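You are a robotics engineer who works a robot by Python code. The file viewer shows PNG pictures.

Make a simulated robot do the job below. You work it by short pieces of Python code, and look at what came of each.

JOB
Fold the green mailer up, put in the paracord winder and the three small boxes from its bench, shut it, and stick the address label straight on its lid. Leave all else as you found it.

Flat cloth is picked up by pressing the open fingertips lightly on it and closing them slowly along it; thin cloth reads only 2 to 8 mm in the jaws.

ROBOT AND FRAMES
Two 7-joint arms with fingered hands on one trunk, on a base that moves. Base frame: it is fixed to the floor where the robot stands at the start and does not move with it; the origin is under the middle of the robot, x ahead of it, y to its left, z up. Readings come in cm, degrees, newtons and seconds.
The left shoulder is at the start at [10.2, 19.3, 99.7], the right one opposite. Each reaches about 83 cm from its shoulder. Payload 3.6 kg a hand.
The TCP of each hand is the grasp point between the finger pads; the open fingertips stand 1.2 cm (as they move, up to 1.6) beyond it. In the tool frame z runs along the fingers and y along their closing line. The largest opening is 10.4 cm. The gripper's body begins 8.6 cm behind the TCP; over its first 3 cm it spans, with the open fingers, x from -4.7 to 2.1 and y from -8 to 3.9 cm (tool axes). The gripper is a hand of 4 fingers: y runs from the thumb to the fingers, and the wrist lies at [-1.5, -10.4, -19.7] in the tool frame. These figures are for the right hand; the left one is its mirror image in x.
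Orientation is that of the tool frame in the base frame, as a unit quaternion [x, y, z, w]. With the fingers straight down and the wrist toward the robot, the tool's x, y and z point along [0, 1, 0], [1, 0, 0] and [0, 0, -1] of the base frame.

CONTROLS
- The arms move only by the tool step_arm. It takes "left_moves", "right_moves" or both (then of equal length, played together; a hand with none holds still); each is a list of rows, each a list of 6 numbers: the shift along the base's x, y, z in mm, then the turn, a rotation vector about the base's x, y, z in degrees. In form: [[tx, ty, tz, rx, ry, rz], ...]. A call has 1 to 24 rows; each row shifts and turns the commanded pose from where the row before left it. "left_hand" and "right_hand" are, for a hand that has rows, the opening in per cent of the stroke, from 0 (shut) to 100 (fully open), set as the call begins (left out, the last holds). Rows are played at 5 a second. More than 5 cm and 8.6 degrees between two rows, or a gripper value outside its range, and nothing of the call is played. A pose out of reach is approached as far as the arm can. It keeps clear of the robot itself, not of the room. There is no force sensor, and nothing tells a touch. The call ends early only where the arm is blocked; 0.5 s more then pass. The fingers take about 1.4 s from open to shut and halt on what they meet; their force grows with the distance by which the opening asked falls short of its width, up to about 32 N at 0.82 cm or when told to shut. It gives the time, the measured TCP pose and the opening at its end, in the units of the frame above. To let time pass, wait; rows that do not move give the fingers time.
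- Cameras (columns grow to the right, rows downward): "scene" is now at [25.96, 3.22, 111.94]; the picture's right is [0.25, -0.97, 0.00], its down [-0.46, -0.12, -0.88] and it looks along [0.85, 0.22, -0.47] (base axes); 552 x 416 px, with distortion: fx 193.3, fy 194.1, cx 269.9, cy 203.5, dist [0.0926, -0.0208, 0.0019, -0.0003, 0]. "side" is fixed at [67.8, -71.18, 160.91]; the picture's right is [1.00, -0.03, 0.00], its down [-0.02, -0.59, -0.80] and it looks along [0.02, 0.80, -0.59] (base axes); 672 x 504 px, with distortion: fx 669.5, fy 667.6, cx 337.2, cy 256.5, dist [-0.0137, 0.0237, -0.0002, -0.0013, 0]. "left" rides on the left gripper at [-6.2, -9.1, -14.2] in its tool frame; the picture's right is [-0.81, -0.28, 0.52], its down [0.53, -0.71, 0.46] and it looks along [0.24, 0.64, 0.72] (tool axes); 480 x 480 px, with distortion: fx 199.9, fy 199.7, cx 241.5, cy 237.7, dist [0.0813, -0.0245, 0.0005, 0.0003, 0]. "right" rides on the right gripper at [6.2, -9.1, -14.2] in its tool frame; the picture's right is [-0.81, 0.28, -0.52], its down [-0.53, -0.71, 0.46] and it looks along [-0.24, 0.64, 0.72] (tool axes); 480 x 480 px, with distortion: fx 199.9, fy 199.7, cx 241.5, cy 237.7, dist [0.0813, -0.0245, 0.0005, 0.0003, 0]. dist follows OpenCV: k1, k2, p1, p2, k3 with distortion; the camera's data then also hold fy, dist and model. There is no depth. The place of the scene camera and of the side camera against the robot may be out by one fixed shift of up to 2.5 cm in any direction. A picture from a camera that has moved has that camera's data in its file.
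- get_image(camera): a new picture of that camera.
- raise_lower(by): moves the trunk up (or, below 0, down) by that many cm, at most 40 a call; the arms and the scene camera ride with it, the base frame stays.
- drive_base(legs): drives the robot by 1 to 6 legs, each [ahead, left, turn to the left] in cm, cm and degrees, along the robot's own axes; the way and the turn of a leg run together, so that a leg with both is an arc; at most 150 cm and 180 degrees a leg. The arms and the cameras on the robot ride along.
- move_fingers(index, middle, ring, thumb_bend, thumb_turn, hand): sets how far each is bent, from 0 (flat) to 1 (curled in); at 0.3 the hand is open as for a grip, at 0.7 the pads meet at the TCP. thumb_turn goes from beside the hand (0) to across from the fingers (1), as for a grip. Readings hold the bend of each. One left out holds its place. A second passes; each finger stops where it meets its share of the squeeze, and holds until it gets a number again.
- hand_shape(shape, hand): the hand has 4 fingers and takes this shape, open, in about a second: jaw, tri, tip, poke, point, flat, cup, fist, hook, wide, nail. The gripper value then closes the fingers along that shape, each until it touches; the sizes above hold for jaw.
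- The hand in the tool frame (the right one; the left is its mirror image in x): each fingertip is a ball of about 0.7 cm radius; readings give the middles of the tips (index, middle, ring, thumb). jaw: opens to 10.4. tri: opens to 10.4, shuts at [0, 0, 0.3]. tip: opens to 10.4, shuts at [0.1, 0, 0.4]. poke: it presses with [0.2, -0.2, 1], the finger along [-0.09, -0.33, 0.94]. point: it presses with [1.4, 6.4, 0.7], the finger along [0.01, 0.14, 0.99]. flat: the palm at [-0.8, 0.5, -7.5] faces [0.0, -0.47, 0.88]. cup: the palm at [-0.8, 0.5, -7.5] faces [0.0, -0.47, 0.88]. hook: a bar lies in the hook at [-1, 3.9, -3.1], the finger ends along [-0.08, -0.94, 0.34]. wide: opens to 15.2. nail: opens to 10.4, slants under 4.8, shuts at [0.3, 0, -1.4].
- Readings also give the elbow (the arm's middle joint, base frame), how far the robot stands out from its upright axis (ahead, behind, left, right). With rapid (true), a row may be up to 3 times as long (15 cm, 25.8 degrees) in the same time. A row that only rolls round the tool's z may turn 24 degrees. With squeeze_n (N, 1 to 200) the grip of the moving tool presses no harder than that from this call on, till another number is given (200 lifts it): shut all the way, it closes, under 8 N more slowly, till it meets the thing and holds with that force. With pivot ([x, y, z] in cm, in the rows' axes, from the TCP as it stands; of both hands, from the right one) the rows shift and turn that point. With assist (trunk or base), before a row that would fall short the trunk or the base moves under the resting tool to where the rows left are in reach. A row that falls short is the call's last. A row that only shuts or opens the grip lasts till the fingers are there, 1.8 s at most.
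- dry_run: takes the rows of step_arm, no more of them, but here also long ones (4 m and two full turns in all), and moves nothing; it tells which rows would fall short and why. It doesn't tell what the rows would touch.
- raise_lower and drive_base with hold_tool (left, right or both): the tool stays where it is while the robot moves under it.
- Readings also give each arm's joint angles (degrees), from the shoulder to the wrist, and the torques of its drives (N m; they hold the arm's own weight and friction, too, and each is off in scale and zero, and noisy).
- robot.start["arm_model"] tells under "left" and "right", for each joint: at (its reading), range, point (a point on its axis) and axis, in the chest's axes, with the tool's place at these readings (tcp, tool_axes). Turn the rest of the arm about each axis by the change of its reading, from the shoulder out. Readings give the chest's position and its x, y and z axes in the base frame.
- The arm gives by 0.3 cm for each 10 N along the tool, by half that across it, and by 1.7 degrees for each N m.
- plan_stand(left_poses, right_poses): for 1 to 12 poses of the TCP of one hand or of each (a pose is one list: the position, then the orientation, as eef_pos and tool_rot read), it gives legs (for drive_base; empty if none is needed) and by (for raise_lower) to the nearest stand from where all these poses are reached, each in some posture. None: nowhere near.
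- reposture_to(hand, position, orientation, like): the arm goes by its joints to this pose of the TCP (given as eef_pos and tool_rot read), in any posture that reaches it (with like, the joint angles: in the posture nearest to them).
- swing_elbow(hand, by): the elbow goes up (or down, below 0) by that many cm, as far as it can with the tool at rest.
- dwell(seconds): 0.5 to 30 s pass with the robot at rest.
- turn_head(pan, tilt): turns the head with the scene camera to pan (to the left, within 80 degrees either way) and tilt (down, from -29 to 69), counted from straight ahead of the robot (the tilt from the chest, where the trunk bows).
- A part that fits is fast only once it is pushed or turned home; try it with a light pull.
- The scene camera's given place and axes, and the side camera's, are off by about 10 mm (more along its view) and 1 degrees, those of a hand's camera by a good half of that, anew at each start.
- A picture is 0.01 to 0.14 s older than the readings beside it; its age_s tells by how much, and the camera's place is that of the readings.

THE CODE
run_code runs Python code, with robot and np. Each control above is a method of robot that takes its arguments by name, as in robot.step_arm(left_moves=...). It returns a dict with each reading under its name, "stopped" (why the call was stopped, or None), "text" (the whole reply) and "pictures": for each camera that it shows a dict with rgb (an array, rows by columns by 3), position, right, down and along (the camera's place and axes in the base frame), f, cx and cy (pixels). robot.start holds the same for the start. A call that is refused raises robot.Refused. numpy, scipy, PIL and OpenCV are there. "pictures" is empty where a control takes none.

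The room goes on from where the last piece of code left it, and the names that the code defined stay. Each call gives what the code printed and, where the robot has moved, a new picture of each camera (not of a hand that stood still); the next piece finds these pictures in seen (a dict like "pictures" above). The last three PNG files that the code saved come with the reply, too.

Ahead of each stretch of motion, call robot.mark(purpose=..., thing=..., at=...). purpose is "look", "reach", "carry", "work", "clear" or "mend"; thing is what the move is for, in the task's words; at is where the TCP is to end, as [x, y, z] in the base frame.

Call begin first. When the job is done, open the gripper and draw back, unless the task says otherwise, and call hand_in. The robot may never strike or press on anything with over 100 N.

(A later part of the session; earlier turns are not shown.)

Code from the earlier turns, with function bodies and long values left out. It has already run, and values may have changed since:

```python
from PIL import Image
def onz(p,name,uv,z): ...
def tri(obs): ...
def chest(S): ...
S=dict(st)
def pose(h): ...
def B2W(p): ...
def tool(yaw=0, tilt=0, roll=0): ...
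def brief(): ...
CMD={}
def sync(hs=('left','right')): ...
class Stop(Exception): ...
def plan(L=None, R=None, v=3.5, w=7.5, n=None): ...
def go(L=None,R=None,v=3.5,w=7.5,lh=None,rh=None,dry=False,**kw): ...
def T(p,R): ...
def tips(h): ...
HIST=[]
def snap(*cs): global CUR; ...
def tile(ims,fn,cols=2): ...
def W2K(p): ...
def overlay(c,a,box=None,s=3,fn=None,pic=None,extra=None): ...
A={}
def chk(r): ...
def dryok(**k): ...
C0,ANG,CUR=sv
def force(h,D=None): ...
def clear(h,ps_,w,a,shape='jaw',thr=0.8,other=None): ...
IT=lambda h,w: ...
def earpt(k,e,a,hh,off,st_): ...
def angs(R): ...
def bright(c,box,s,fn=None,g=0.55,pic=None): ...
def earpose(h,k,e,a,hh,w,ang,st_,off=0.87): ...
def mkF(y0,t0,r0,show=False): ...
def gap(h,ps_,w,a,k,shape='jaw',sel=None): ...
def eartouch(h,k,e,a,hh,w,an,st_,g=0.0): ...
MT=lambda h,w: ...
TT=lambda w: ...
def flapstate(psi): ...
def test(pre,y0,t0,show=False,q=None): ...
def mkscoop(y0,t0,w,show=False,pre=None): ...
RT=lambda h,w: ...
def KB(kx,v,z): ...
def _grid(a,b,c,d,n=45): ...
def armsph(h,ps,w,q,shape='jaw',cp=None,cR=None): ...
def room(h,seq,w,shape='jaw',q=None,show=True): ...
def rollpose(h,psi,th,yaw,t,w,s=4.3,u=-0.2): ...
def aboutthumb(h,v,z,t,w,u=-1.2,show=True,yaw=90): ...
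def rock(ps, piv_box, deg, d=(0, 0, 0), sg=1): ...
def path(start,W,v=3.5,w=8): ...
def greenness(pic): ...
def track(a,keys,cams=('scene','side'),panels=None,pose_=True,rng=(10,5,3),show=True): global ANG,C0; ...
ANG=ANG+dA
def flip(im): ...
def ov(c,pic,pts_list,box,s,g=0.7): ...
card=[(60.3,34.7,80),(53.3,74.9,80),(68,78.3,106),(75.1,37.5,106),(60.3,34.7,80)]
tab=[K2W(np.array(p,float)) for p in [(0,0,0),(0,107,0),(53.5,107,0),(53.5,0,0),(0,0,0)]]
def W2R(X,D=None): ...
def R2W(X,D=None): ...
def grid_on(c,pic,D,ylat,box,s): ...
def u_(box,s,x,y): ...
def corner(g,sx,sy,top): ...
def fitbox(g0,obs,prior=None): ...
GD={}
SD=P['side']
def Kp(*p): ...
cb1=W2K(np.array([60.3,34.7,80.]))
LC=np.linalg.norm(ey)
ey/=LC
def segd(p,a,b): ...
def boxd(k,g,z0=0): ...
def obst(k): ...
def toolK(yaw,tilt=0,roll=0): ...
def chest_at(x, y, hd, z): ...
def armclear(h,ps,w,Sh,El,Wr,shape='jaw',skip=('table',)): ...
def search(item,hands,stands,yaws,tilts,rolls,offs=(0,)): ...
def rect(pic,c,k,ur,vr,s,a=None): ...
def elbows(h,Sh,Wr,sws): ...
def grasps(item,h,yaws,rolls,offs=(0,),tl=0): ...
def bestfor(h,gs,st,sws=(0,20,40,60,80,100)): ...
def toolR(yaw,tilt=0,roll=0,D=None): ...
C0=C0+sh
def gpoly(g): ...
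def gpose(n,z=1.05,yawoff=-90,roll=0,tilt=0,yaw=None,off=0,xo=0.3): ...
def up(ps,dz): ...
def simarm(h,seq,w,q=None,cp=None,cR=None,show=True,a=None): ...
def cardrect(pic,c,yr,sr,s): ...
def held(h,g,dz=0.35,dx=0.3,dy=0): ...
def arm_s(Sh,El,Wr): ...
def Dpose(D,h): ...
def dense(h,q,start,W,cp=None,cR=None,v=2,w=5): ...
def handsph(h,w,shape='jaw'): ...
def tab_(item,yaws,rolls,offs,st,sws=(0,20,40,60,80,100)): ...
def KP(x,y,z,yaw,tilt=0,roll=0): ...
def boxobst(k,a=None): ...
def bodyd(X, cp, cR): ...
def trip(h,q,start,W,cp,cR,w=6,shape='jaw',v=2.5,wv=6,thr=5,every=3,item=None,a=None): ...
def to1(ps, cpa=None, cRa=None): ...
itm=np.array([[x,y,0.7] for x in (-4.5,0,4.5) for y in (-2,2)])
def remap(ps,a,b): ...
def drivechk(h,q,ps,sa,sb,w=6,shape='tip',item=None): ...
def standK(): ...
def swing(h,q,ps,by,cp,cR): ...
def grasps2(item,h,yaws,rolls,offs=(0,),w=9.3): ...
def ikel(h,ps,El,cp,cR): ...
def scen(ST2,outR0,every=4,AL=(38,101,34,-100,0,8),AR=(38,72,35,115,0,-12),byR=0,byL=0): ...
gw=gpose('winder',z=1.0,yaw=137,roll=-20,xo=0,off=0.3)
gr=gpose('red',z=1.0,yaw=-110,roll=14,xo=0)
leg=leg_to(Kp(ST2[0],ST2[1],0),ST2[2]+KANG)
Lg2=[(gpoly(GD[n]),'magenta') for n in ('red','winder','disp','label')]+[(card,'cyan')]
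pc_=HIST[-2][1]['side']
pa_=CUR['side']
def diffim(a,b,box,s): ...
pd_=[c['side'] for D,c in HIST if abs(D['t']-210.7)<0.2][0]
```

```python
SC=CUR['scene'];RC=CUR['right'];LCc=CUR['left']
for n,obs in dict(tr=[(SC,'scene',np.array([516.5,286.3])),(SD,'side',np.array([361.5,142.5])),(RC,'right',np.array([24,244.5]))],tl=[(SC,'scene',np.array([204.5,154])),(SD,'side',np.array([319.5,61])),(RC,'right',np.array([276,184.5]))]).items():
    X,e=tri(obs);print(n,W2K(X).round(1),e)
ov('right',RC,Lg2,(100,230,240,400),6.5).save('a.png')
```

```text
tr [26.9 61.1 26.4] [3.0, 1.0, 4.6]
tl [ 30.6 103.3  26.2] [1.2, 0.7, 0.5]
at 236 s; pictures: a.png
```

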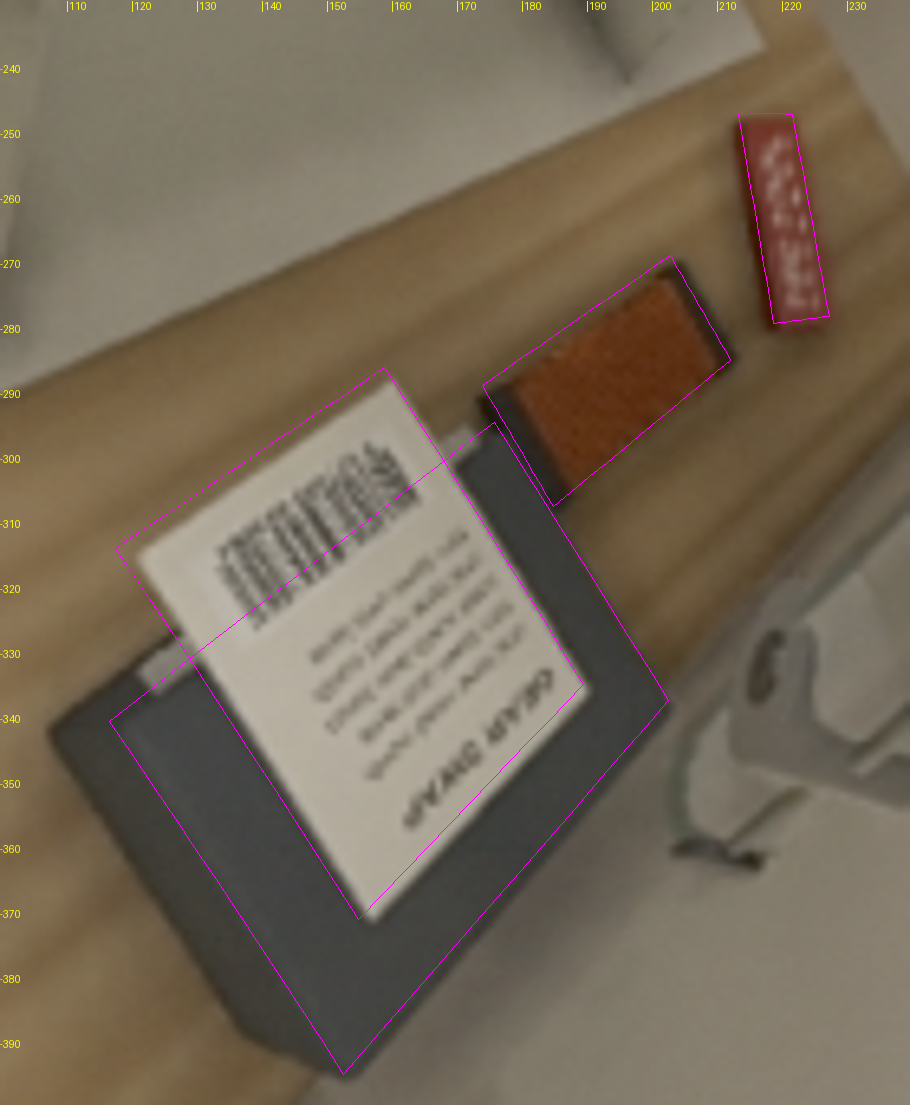

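```python
cb1=cb1-0.4*ey;LC=LC+0.5
cp2,cR2=chest(S);ST2=standK()
qL0=np.array(S['left_joint angles']);qR0=np.array(S['right_joint angles'])
WR=[KP(42,84,24,133,0,-18),up(gw,5.5)]
qw=trip('right',qR0,CMD['right'],WR+[gw],cp2,cR2,9.3,'tip',every=4)
qr=trip('left',qL0,CMD['left'],[KP(41.7,98,22,-108,0,13),up(gr,4),gr],cp2,cR2,6.3,'jaw',every=0)
if dryok(R=WR+[gw]):
    try: r=go(R=WR,v=[3.5,3],w=7)
    except Stop as e: print('STOP',e)
    brief();print(W2K(np.array(S['right_elbow'])),force('right'));snap()
    ov('right',CUR['right'],Lg2,(60,120,400,460),3).save('a.png');ov('side',CUR['side'],Lg2,(280,40,520,260),4).save('b.png')
```

```text
0 [38. 72. 34.] [ 151   40 -112  100  147  -62  -75]  el [21. 40. 53.] 
4 [40. 79. 28.] [ 141   28 -110   93  146  -58  -85]  el [26. 45. 51.] 
8 [42. 84. 22.] [ 131   19 -109   83  144  -56  -95]  el [29. 50. 46.] wall/wrist:3.3
12 [42. 85. 13.] [ 121   15 -112   79  140  -50 -102]  el [31. 52. 41.] wall/wrist:2.9
16 [43. 86.  5.] [ 111   11 -113   71  138  -48 -110]  el [31. 54. 35.] wall/wrist:2.6 disp/thumb:3.6
18 [43. 86.  1.] [ 106   10 -113   66  138  -48 -114]  el [30. 55. 33.] wall/wrist:2.6 disp/thbase:2.6 card/fore:3.2 label/cam:3.7 foot/idx:4.2
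worst {'card': (3.2, 'fore', 18), 'strut': (5.2, 'idx', 18), 'foot': (4.2, 'idx', 18), 'disp': (2.6, 'thbase', 18), 'label': (3.7, 'cam', 18), 'wall': (2.6, 'wrist', 18)}
worst {'card': (3.5, 'fore', 14), 'strut': (5.8, 'idx', 14), 'foot': (5.0, 'idx', 14)}
dry 14 every row is in reach
right fingertips at the last pose, as now bent (base frame): [[78.6, 68.3, 80.7], [83.7, 64.5, 85.5], [84.5, 65.5, 86.9], [89.0, 62.7, 80.7]]
t 241.2 stop None robot [38.67, 43.51, 14.8] chest [43.11, 44.87, 120.1] bow 25.1
left B [34.77 60.22 34.17] w 6.28 wide q [96.0, 54.1, -32.5, 98.8, 113.0, -104.9, -51.9] elbow [19.37 83.62 34.94]
right B [37.63 46.46  6.48] w 9.32 tip q [109.3, 13.2, -106.4, 72.1, 131.5, -51.4, -105.4] elbow [20.55 15.38 34.96]
[30.11 53.12 35.01] [ 0.3 -0.4  1.5]
at 241 s; pictures: scene, right, side, a.png, b.png
```

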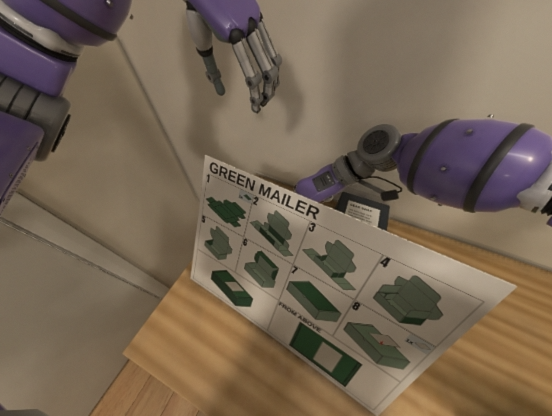

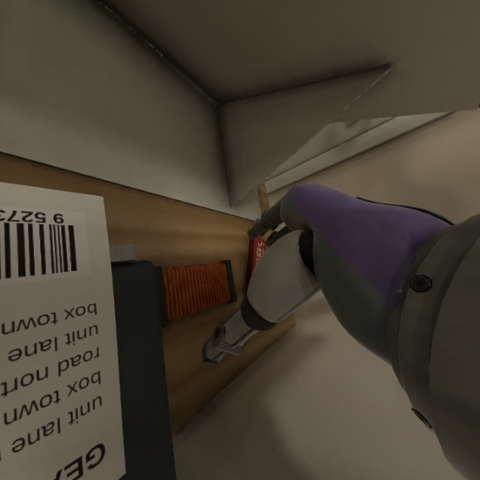

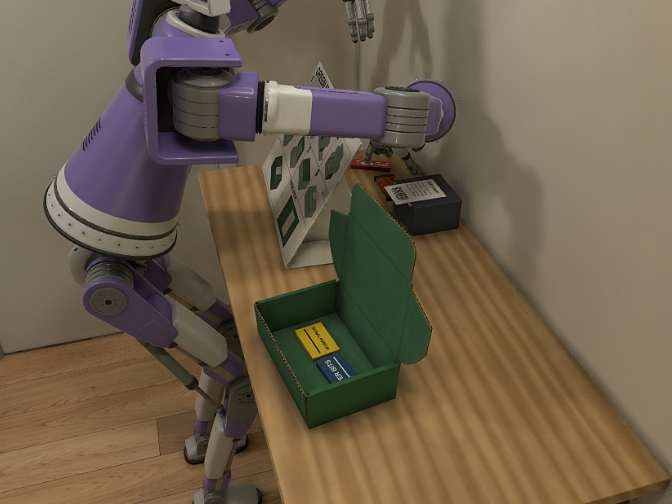

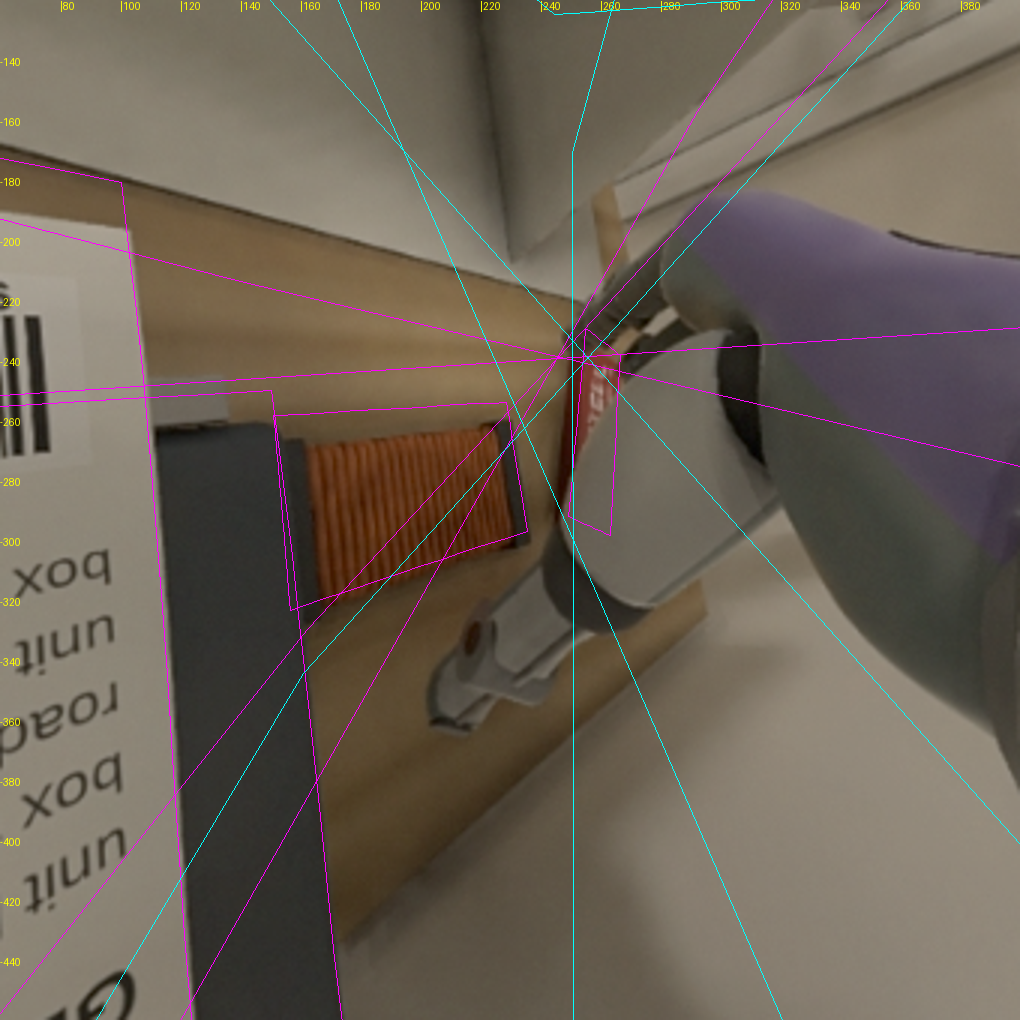

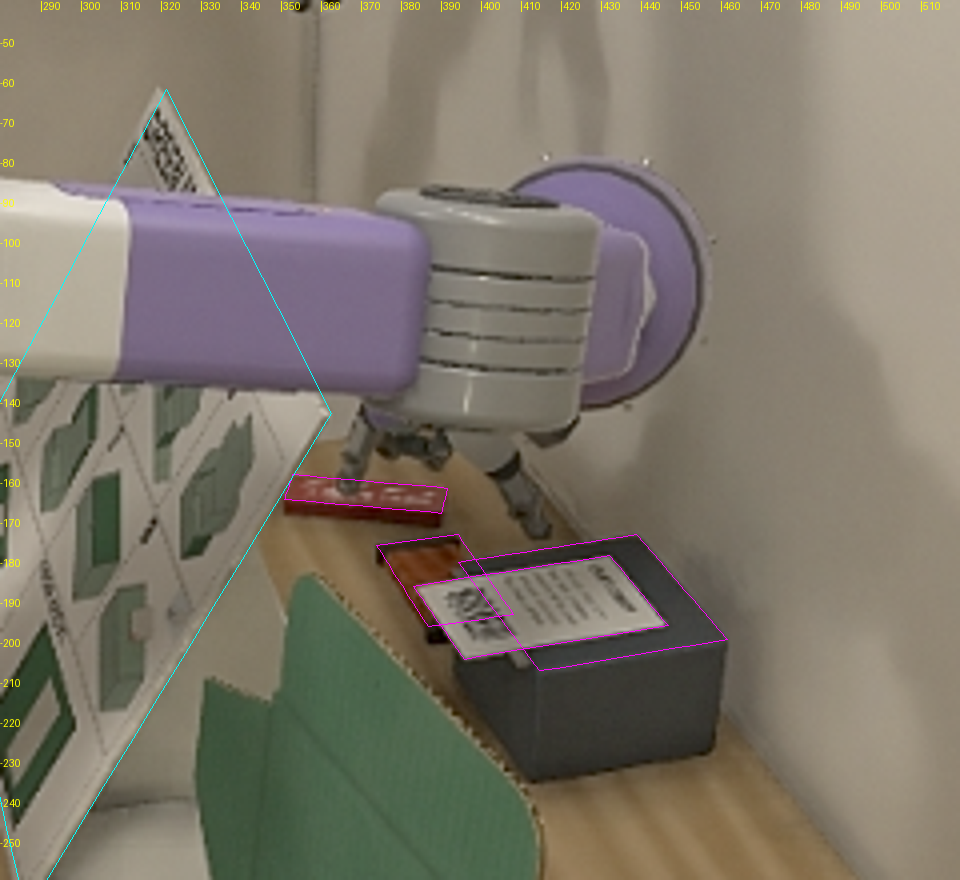

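```python
tp=B2W(tips('right'));print(W2K(tp).round(2))
Lt=[(t,'lime') for t in tp]+[(gpoly(GD['winder']),'magenta')]
tile([ov('side',CUR['side'],Lt,(350,135,430,205),10),ov('right',CUR['right'],Lt,(140,210,300,380),4.5)],'a.png',2)
RC2=CUR['right']
for uv in [(151,265),(230,259.5),(237,301),(163,322),(103.5,195.5),(111,262),(152,260)]: print(uv,W2K(onz(RC2,'right',np.array(uv,float),81.15 if uv[0]>140 and uv!=(152,260) else 87.2)[0]).round(2))
```

```text
[[38.32 90.35  6.38]
 [42.22 85.42 11.18]
 [43.37 86.13 12.51]
 [47.07 82.28  6.44]]
(151, 265) [40.44 81.03  1.25]
(230, 259.5) [40.84 90.93  1.25]
(237, 301) [45.81 90.87  1.25]
(163, 322) [45.14 81.51  1.25]
(103.5, 195.5) [37.53 75.96  7.3 ]
(111, 262) [40.71 75.99  7.3 ]
(152, 260) [40.79 77.85  7.3 ]
at 241 s; pictures: a.png
```

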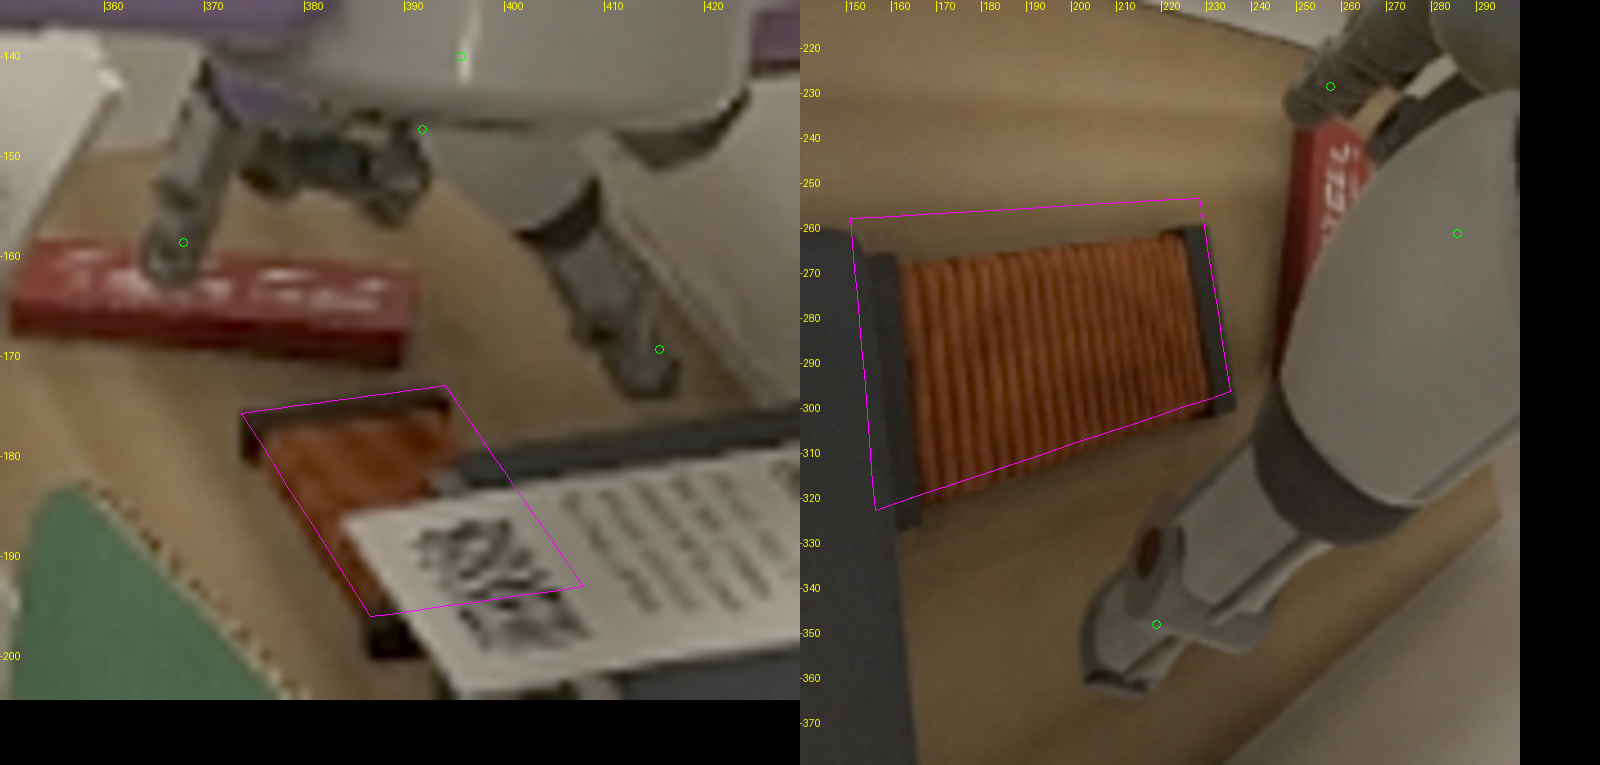

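```python
for n in ('winder','red','disp','label'): GD[n]=GD[n]+[0.45,0.1,0,0,0,0]
gw=gpose('winder',z=1.0,yaw=137,roll=-20,xo=0,off=0.1)
try:
    r=go(R=[up(gw,2.2),gw],v=[1.7,0.8],w=7)
    print(W2K(B2W(tips('right'))).round(2),force('right'),W2K(pose('right')[0]))
    snap('right');bright('right',(100,160,340,400),3.3,'b.png')
    r=go(R=[gw],rh=0,squeeze_n=12);print(S['right_width'],S['t'])
    r=go(R=[gw],rh=0);print(S['right_width'],S['t'])
except Stop as e: print('STOP',e)
brief();print(W2K(B2W(tips('right'))).round(2),force('right'));snap()
tile([bright('side',(340,135,440,225),8),bright('right',(100,160,340,400),3)],'a.png',2)
```

```text
[[38.77 90.35  0.79]
 [42.66 85.42  5.6 ]
 [43.8  86.13  6.94]
 [47.51 82.28  0.86]] [-0.  -0.5  2.1] [42.99 86.34  0.95]
8.24 245.5
6.66 246.2
t 246.2 stop None robot [38.67, 43.51, 14.8] chest [43.06, 44.93, 120.02] bow 25.2
left B [34.73 60.23 34.16] w 6.28 wide q [96.2, 54.0, -32.5, 98.8, 113.1, -105.0, -51.8] elbow [19.54 83.46 34.7 ]
right B [38.08 46.46  1.22] w 6.66 tip q [103.1, 10.3, -106.8, 64.1, 131.4, -51.0, -111.7] elbow [20.45 17.06 31.42]
[[40.18 89.28  1.01]
 [42.66 85.48  5.91]
 [43.8  86.18  7.25]
 [46.38 83.53  1.07]] [ 0.2 -0.4 -3.9]
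at 246 s; pictures: scene, right, side, b.png, a.png
```

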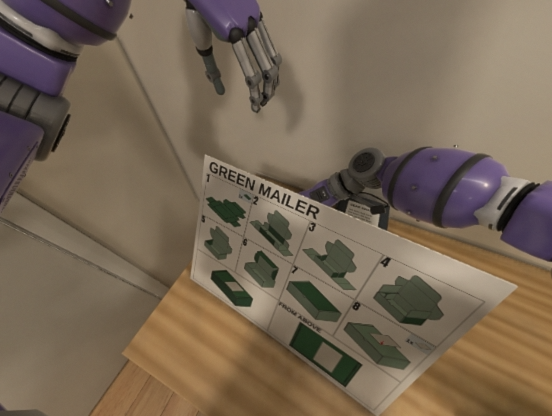

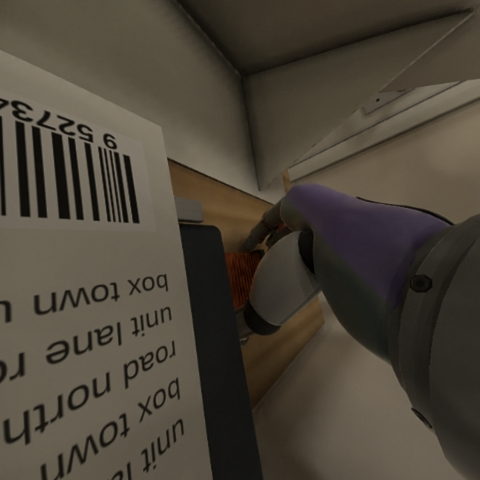

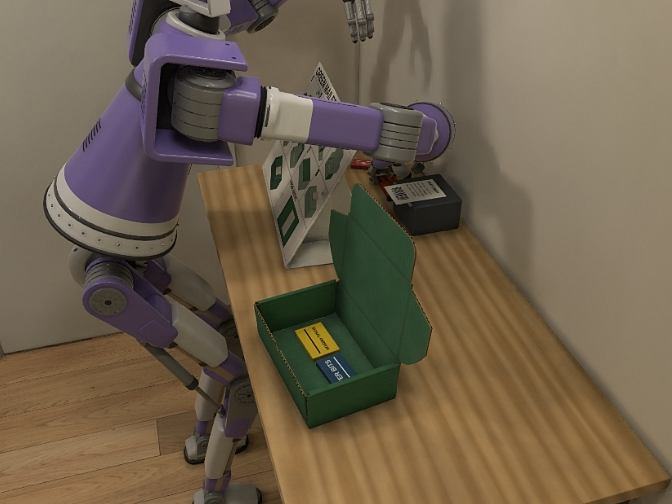

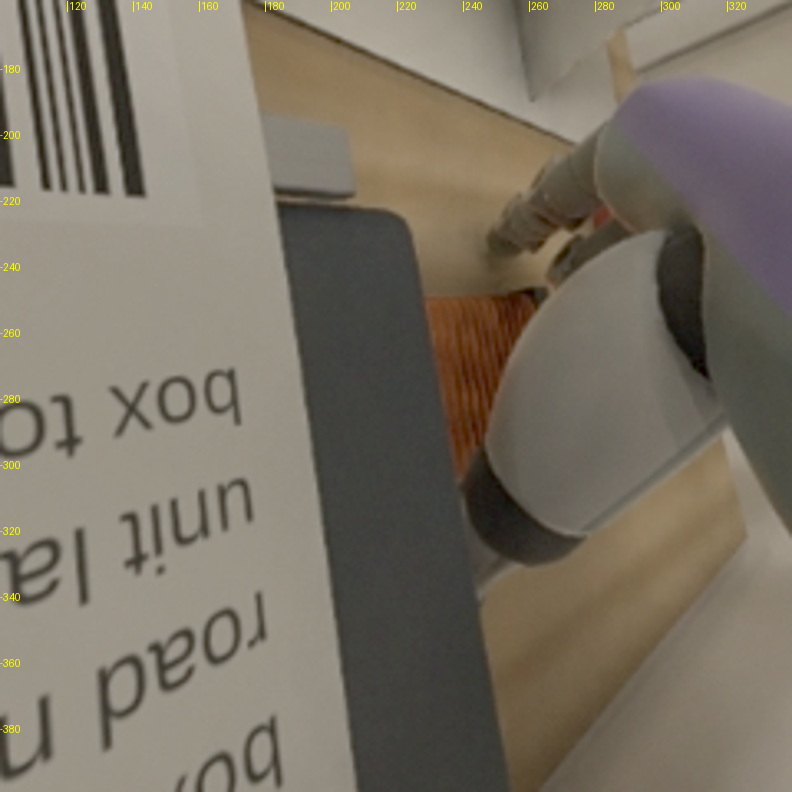

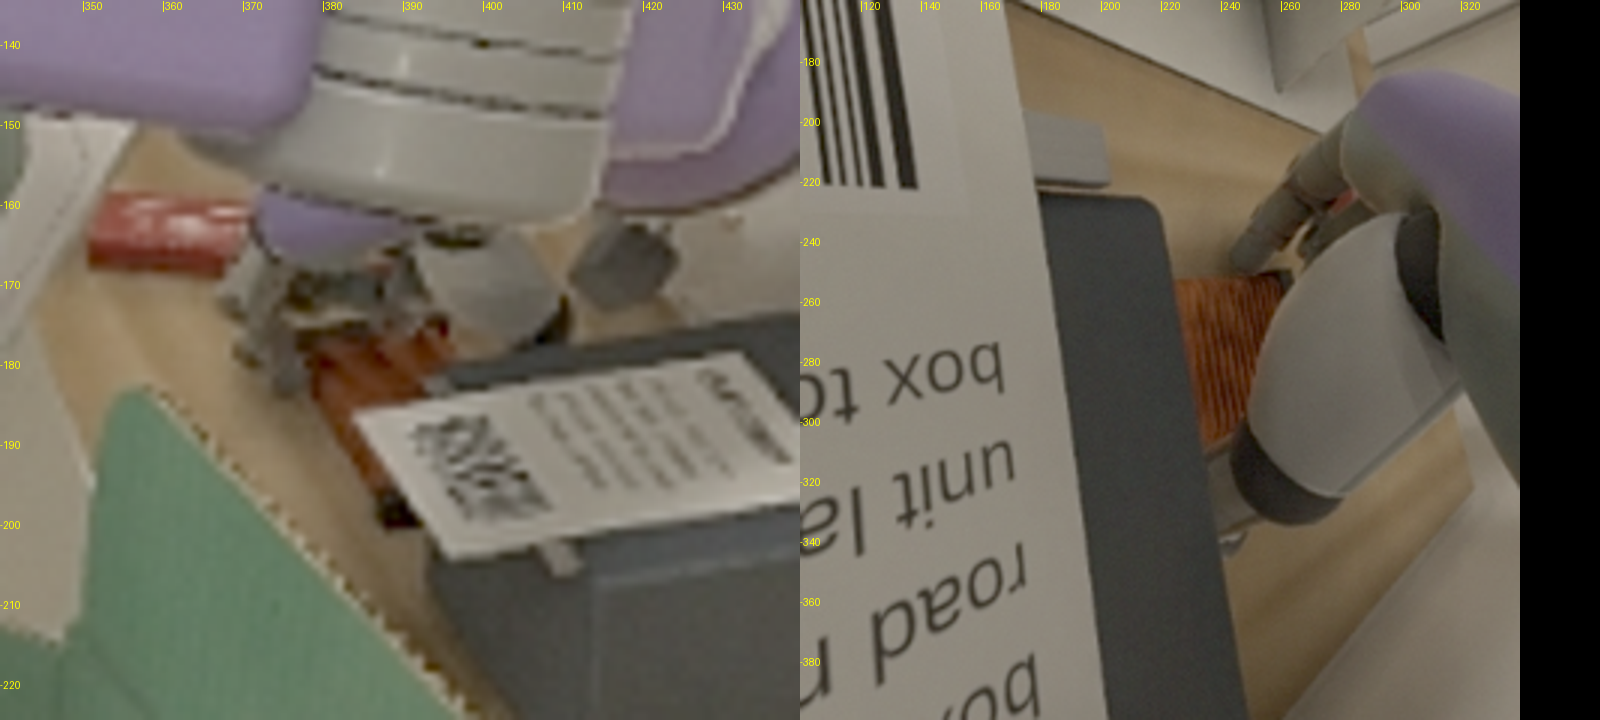

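```python
try:
    r=go(R=[up(gw,0.06),up(gw,0.1),up(gw,0.12),up(gw,0.12)]);print(S['right_width'],S['t'])
except Stop as e: print('STOP',e)
print(W2K(B2W(tips('right'))).round(2),force('right'));snap()
tile([bright('side',(340,135,440,225),8),bright('right',(100,160,340,400),3)],'a.png',2)
```

```text
4.54 247.5
[[41.07 88.23  0.88]
 [42.48 85.09  6.71]
 [43.52 85.86  8.02]
 [45.4  84.24  0.99]] [ 0.   0.3 -4.3]
at 247 s; pictures: scene, right, side, a.png
```

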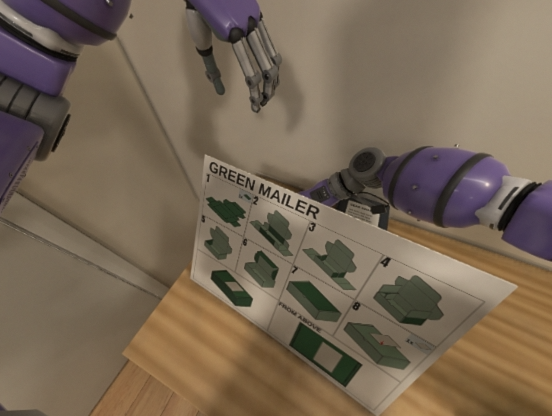

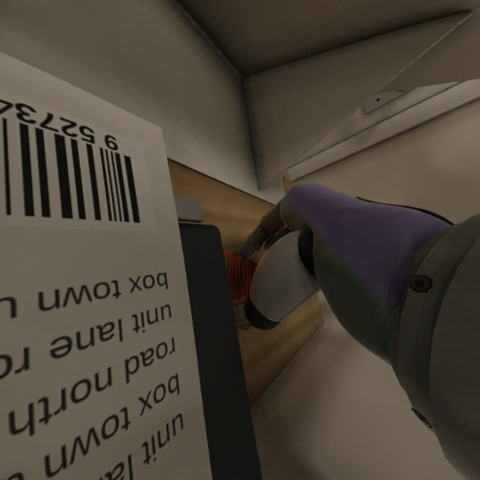

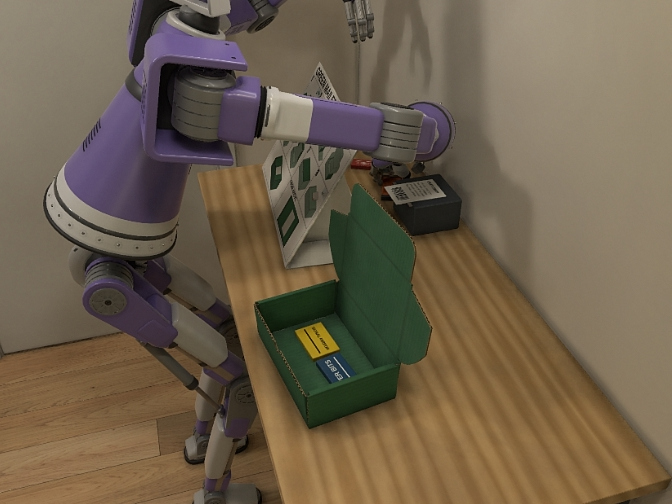

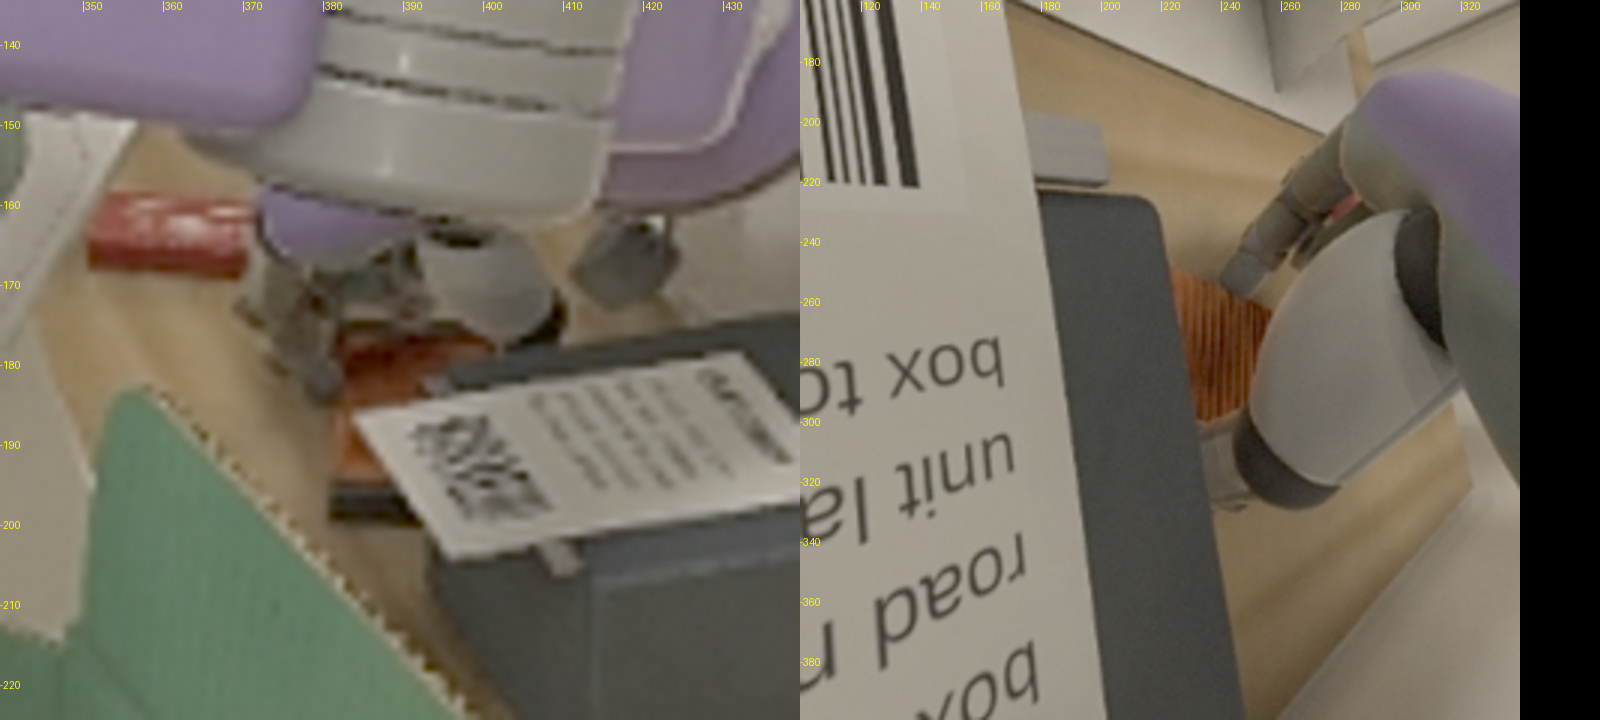

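```python
pw=T((1.0,-4.2,2.6),tool(90,0,-20))
robot.mark(purpose='carry',thing='paracord winder',at=list(map(float,pw[0].round(1))))
try:
    r=go(R=[up(gw,0.3),up(gw,2),KP(43,87,9.5,137,0,-20)],v=[0.1,0.7,2.0]);print(S['right_width'],S['t'])
except Stop as e: print('STOP',e)
print(W2K(B2W(tips('right'))).round(2),force('right'),S['right_fingertips']);snap()
tile([bright('side',(340,120,440,210),8),bright('right',(100,160,340,400),3)],'a.png',2)
```

```text
4.45 249.8
[[41.01 89.09  9.11]
 [42.25 85.97 15.33]
 [43.34 86.88 16.47]
 [45.32 85.04  9.23]] [-0.4 -0.2  2.8] [[0.01, 2.8, 0.42], [-0.78, -0.25, -5.91], [-2.5, -0.42, -6.5], [-0.02, -3.11, 0.31]]
at 250 s; pictures: scene, right, side, a.png
```

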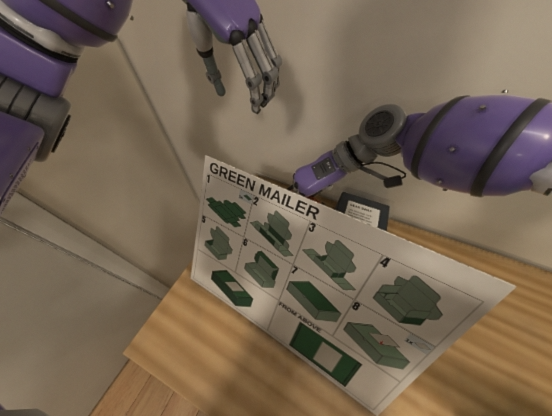

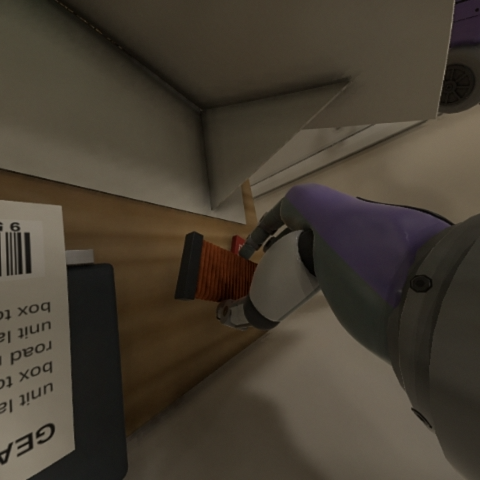

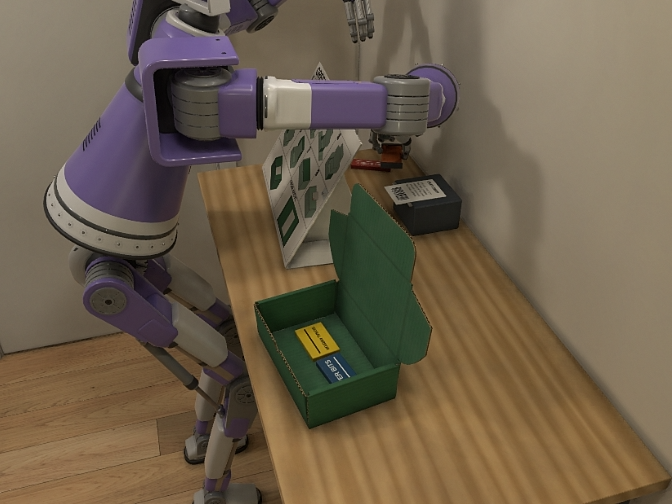

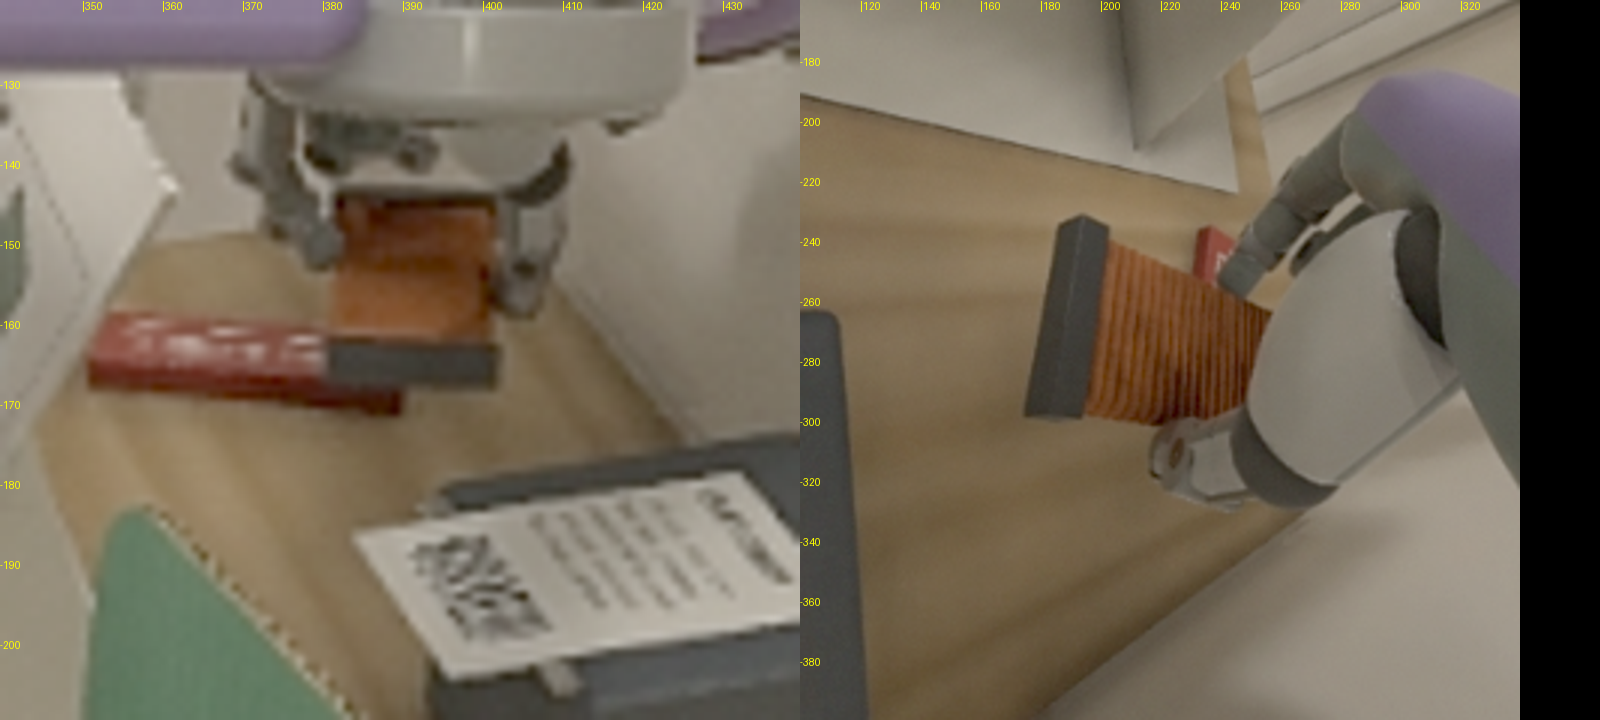

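```python
gr=gpose('red',z=1.0,yaw=-110,roll=12,xo=0)
E2=KP(38.5,73,35,120,0,-20)
WR=[KP(42.3,83,24,133,0,-20),E2];WL=[KP(41.7,99.5,21,-108,0,11),up(gr,5.5)]
qL0=np.array(S['left_joint angles']);qR0=np.array(S['right_joint angles']);cp2,cR2=chest(S)
trip('right',qR0,CMD['right'],WR,cp2,cR2,4.5,'tip',every=4,item=itm);trip('left',qL0,CMD['left'],WL+[gr],cp2,cR2,6.3,'jaw',every=4)
def mutual(pl,wl,wr,sl='jaw',sr='jaw',itl=None,itr=None):
    m=(99,)
    for i,(a_,b_) in enumerate(zip(pl['left'],pl['right'])):
        n1,c1,r1=handsph('left',wl,sl);n2,c2,r2=handsph('right',wr,sr)
        if itl is not None: n1=n1+['item']*len(itl);c1=np.r_[c1,itl];r1=np.r_[r1,np.ones(len(itl))]
        if itr is not None: n2=n2+['item']*len(itr);c2=np.r_[c2,itr];r2=np.r_[r2,np.ones(len(itr))]
        D_=np.linalg.norm((a_[0]+c1@a_[1].T)[:,None]-(b_[0]+c2@b_[1].T)[None],axis=2)-r1[:,None]-r2[None];i1,j1=np.unravel_index(D_.argmin(),D_.shape)
        if D_.min()<m[0]: m=(round(float(D_.min()),1),i,n1[i1],n2[j1])
    return m
print(mutual(plan(WL,WR,3,7),6.3,4.5,'jaw','tip',None,itm))
```

```text
0 [43. 86. 12.] [ 115   14 -106   75  134  -53 -101]  el [31. 53. 38.] wall/wrist:2.3 disp/item:4.1
4 [43. 84. 20.] [ 125   20 -104   83  136  -56  -94]  el [30. 49. 43.] wall/wrist:3.2
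8 [41. 80. 27.] [ 134   29 -102   92  138  -58  -86]  el [27. 45. 48.] 
12 [39. 74. 33.] [ 143   40 -102  101  139  -60  -77]  el [23. 40. 51.] 
13 [39. 73. 35.] [ 145   43 -102  102  140  -62  -75]  el [22. 38. 51.] 
worst {'disp': (4.1, 'item', 0), 'label': (5.8, 'item', 0), 'wall': (2.3, 'wrist', 0)}
0 [ 38. 100.  32.] [  93   55  -33   99  112 -103  -56]  el [ 19. 121.  34.] 
4 [ 41. 100.  23.] [ 83  53 -35  96 106 -97 -71]  el [ 18. 120.  30.] 
8 [42. 99. 14.] [ 73  51 -38  93 100 -89 -82]  el [ 17. 119.  27.] 
12 [42. 98.  5.] [ 66  48 -41  87  95 -81 -91]  el [ 16. 118.  24.] card/fore:3.5
14 [42. 98.  1.] [ 64  46 -43  83  93 -79 -95]  el [ 16. 117.  22.] card/fore:3.5
worst {'card': (3.5, 'fore', 13), 'foot': (5.4, 'idx', 14), 'wall': (5.9, 'wrist', 14)}
(5.3, 5, 'ring', 'item')
at 250 s; pictures: none, as the robot has not moved
```

```python
if dryok(L=WL,R=WR):
    robot.mark(purpose='reach',thing='red small box',at=list(map(float,gr[0].round(1))))
    try: r=go(L=WL,R=WR,v=[2.8,2.8],w=7)
    except Stop as e: print('STOP',e)
    brief();print(W2K(np.array(S['left_elbow'])),force('left'));snap()
    Lg2=[(gpoly(GD[n]),'magenta') for n in ('red',)]
    tp=B2W(tips('left'));print(W2K(tp).round(2))
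    Lt=[(t,'lime') for t in tp]+Lg2
    tile([ov('side',CUR['side'],Lt,(330,110,420,190),9),ov('left',CUR['left'],Lt,(130,170,370,410),3)],'a.png',2)
```

```text
dry 10 every row is in reach
left fingertips at the last pose, as now bent (base frame): [[79.7, 72.5, 85.9], [81.3, 72.3, 86.2], [82.9, 72.1, 87.0], [80.9, 80.1, 86.1]]
right fingertips at the last pose, as now bent (base frame): [[81.2, 53.8, 114.5], [82.5, 50.6, 120.7], [83.5, 51.5, 121.8], [85.4, 49.6, 114.6]]
t 252.7 stop None robot [38.67, 43.51, 14.8] chest [43.08, 44.87, 120.19] bow 25.1
left B [39.01 57.46  6.44] w 6.28 wide q [67.1, 47.8, -40.4, 87.8, 95.6, -83.2, -89.5] elbow [15.96 81.6  24.13]
right B [31.69 33.94 34.92] w 4.46 tip q [146.1, 42.8, -102.9, 102.7, 140.2, -60.9, -75.3] elbow [10.11  2.36 51.38]
[ 16.06 117.99  24.18] [-0.6 -0.6  3.2]
[[ 40.63  93.99   5.98]
 [ 42.23  93.45   6.35]
 [ 43.53  92.78   7.07]
 [ 43.68 101.1    6.15]]
at 253 s; pictures: scene, right, left, side, a.png
```

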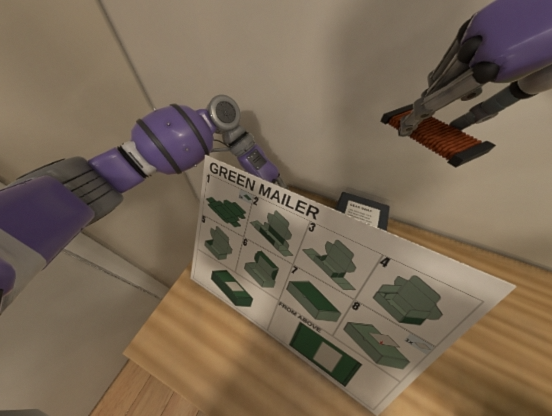

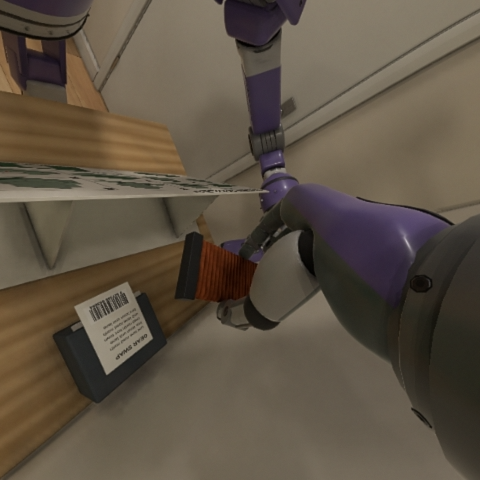

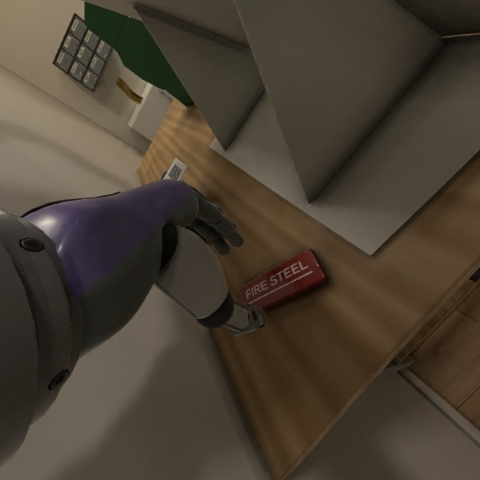

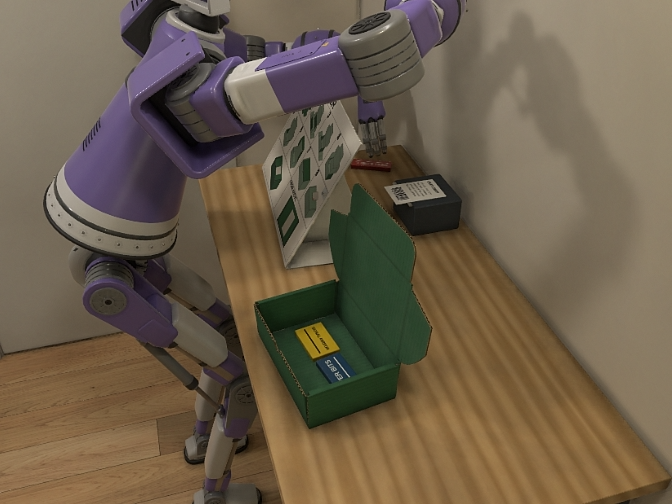

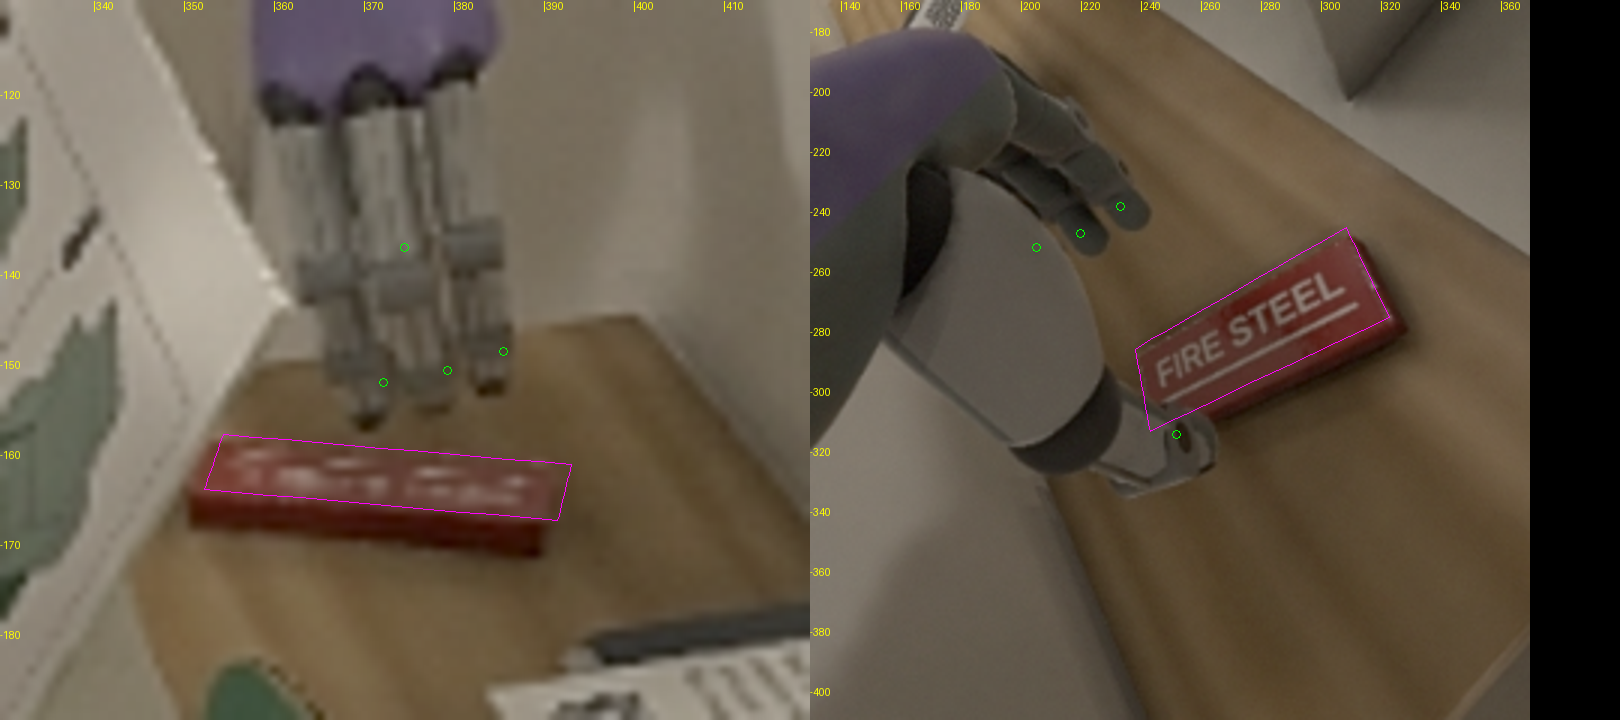

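```python
gr=gpose('red',z=1.15,yaw=-112,roll=11,xo=-0.1,tilt=1)
try:
    r=go(L=[up(gr,2.2),gr],v=[1.7,0.8],w=7)
    print(W2K(B2W(tips('left'))).round(2),force('left'),W2K(pose('left')[0]))
    r=go(L=[gr],lh=0,squeeze_n=12);print(S['left_width'],S['t'])
    r=go(L=[up(gr,0.02),up(gr,0.04),up(gr,0.06)]);print(S['left_width'],S['t'],W2K(B2W(tips('left'))).round(2))
except Stop as e: print('STOP',e)
snap()
tile([bright('side',(330,120,420,200),9),bright('left',(130,170,370,410),3)],'a.png',2)
```

```text
[[ 40.61  94.05   0.84]
 [ 42.2   93.46   1.19]
 [ 43.49  92.74   1.88]
 [ 43.93 101.04   0.89]] [ 0.3 -1.8 -3.7] [42.45 97.42  1.29]
5.35 255.0
3.55 256.1 [[ 40.98  94.98   0.9 ]
 [ 42.79  95.39   1.23]
 [ 44.5   95.15   1.83]
 [ 43.71 100.2    0.95]]
at 256 s; pictures: scene, left, side, a.png
```

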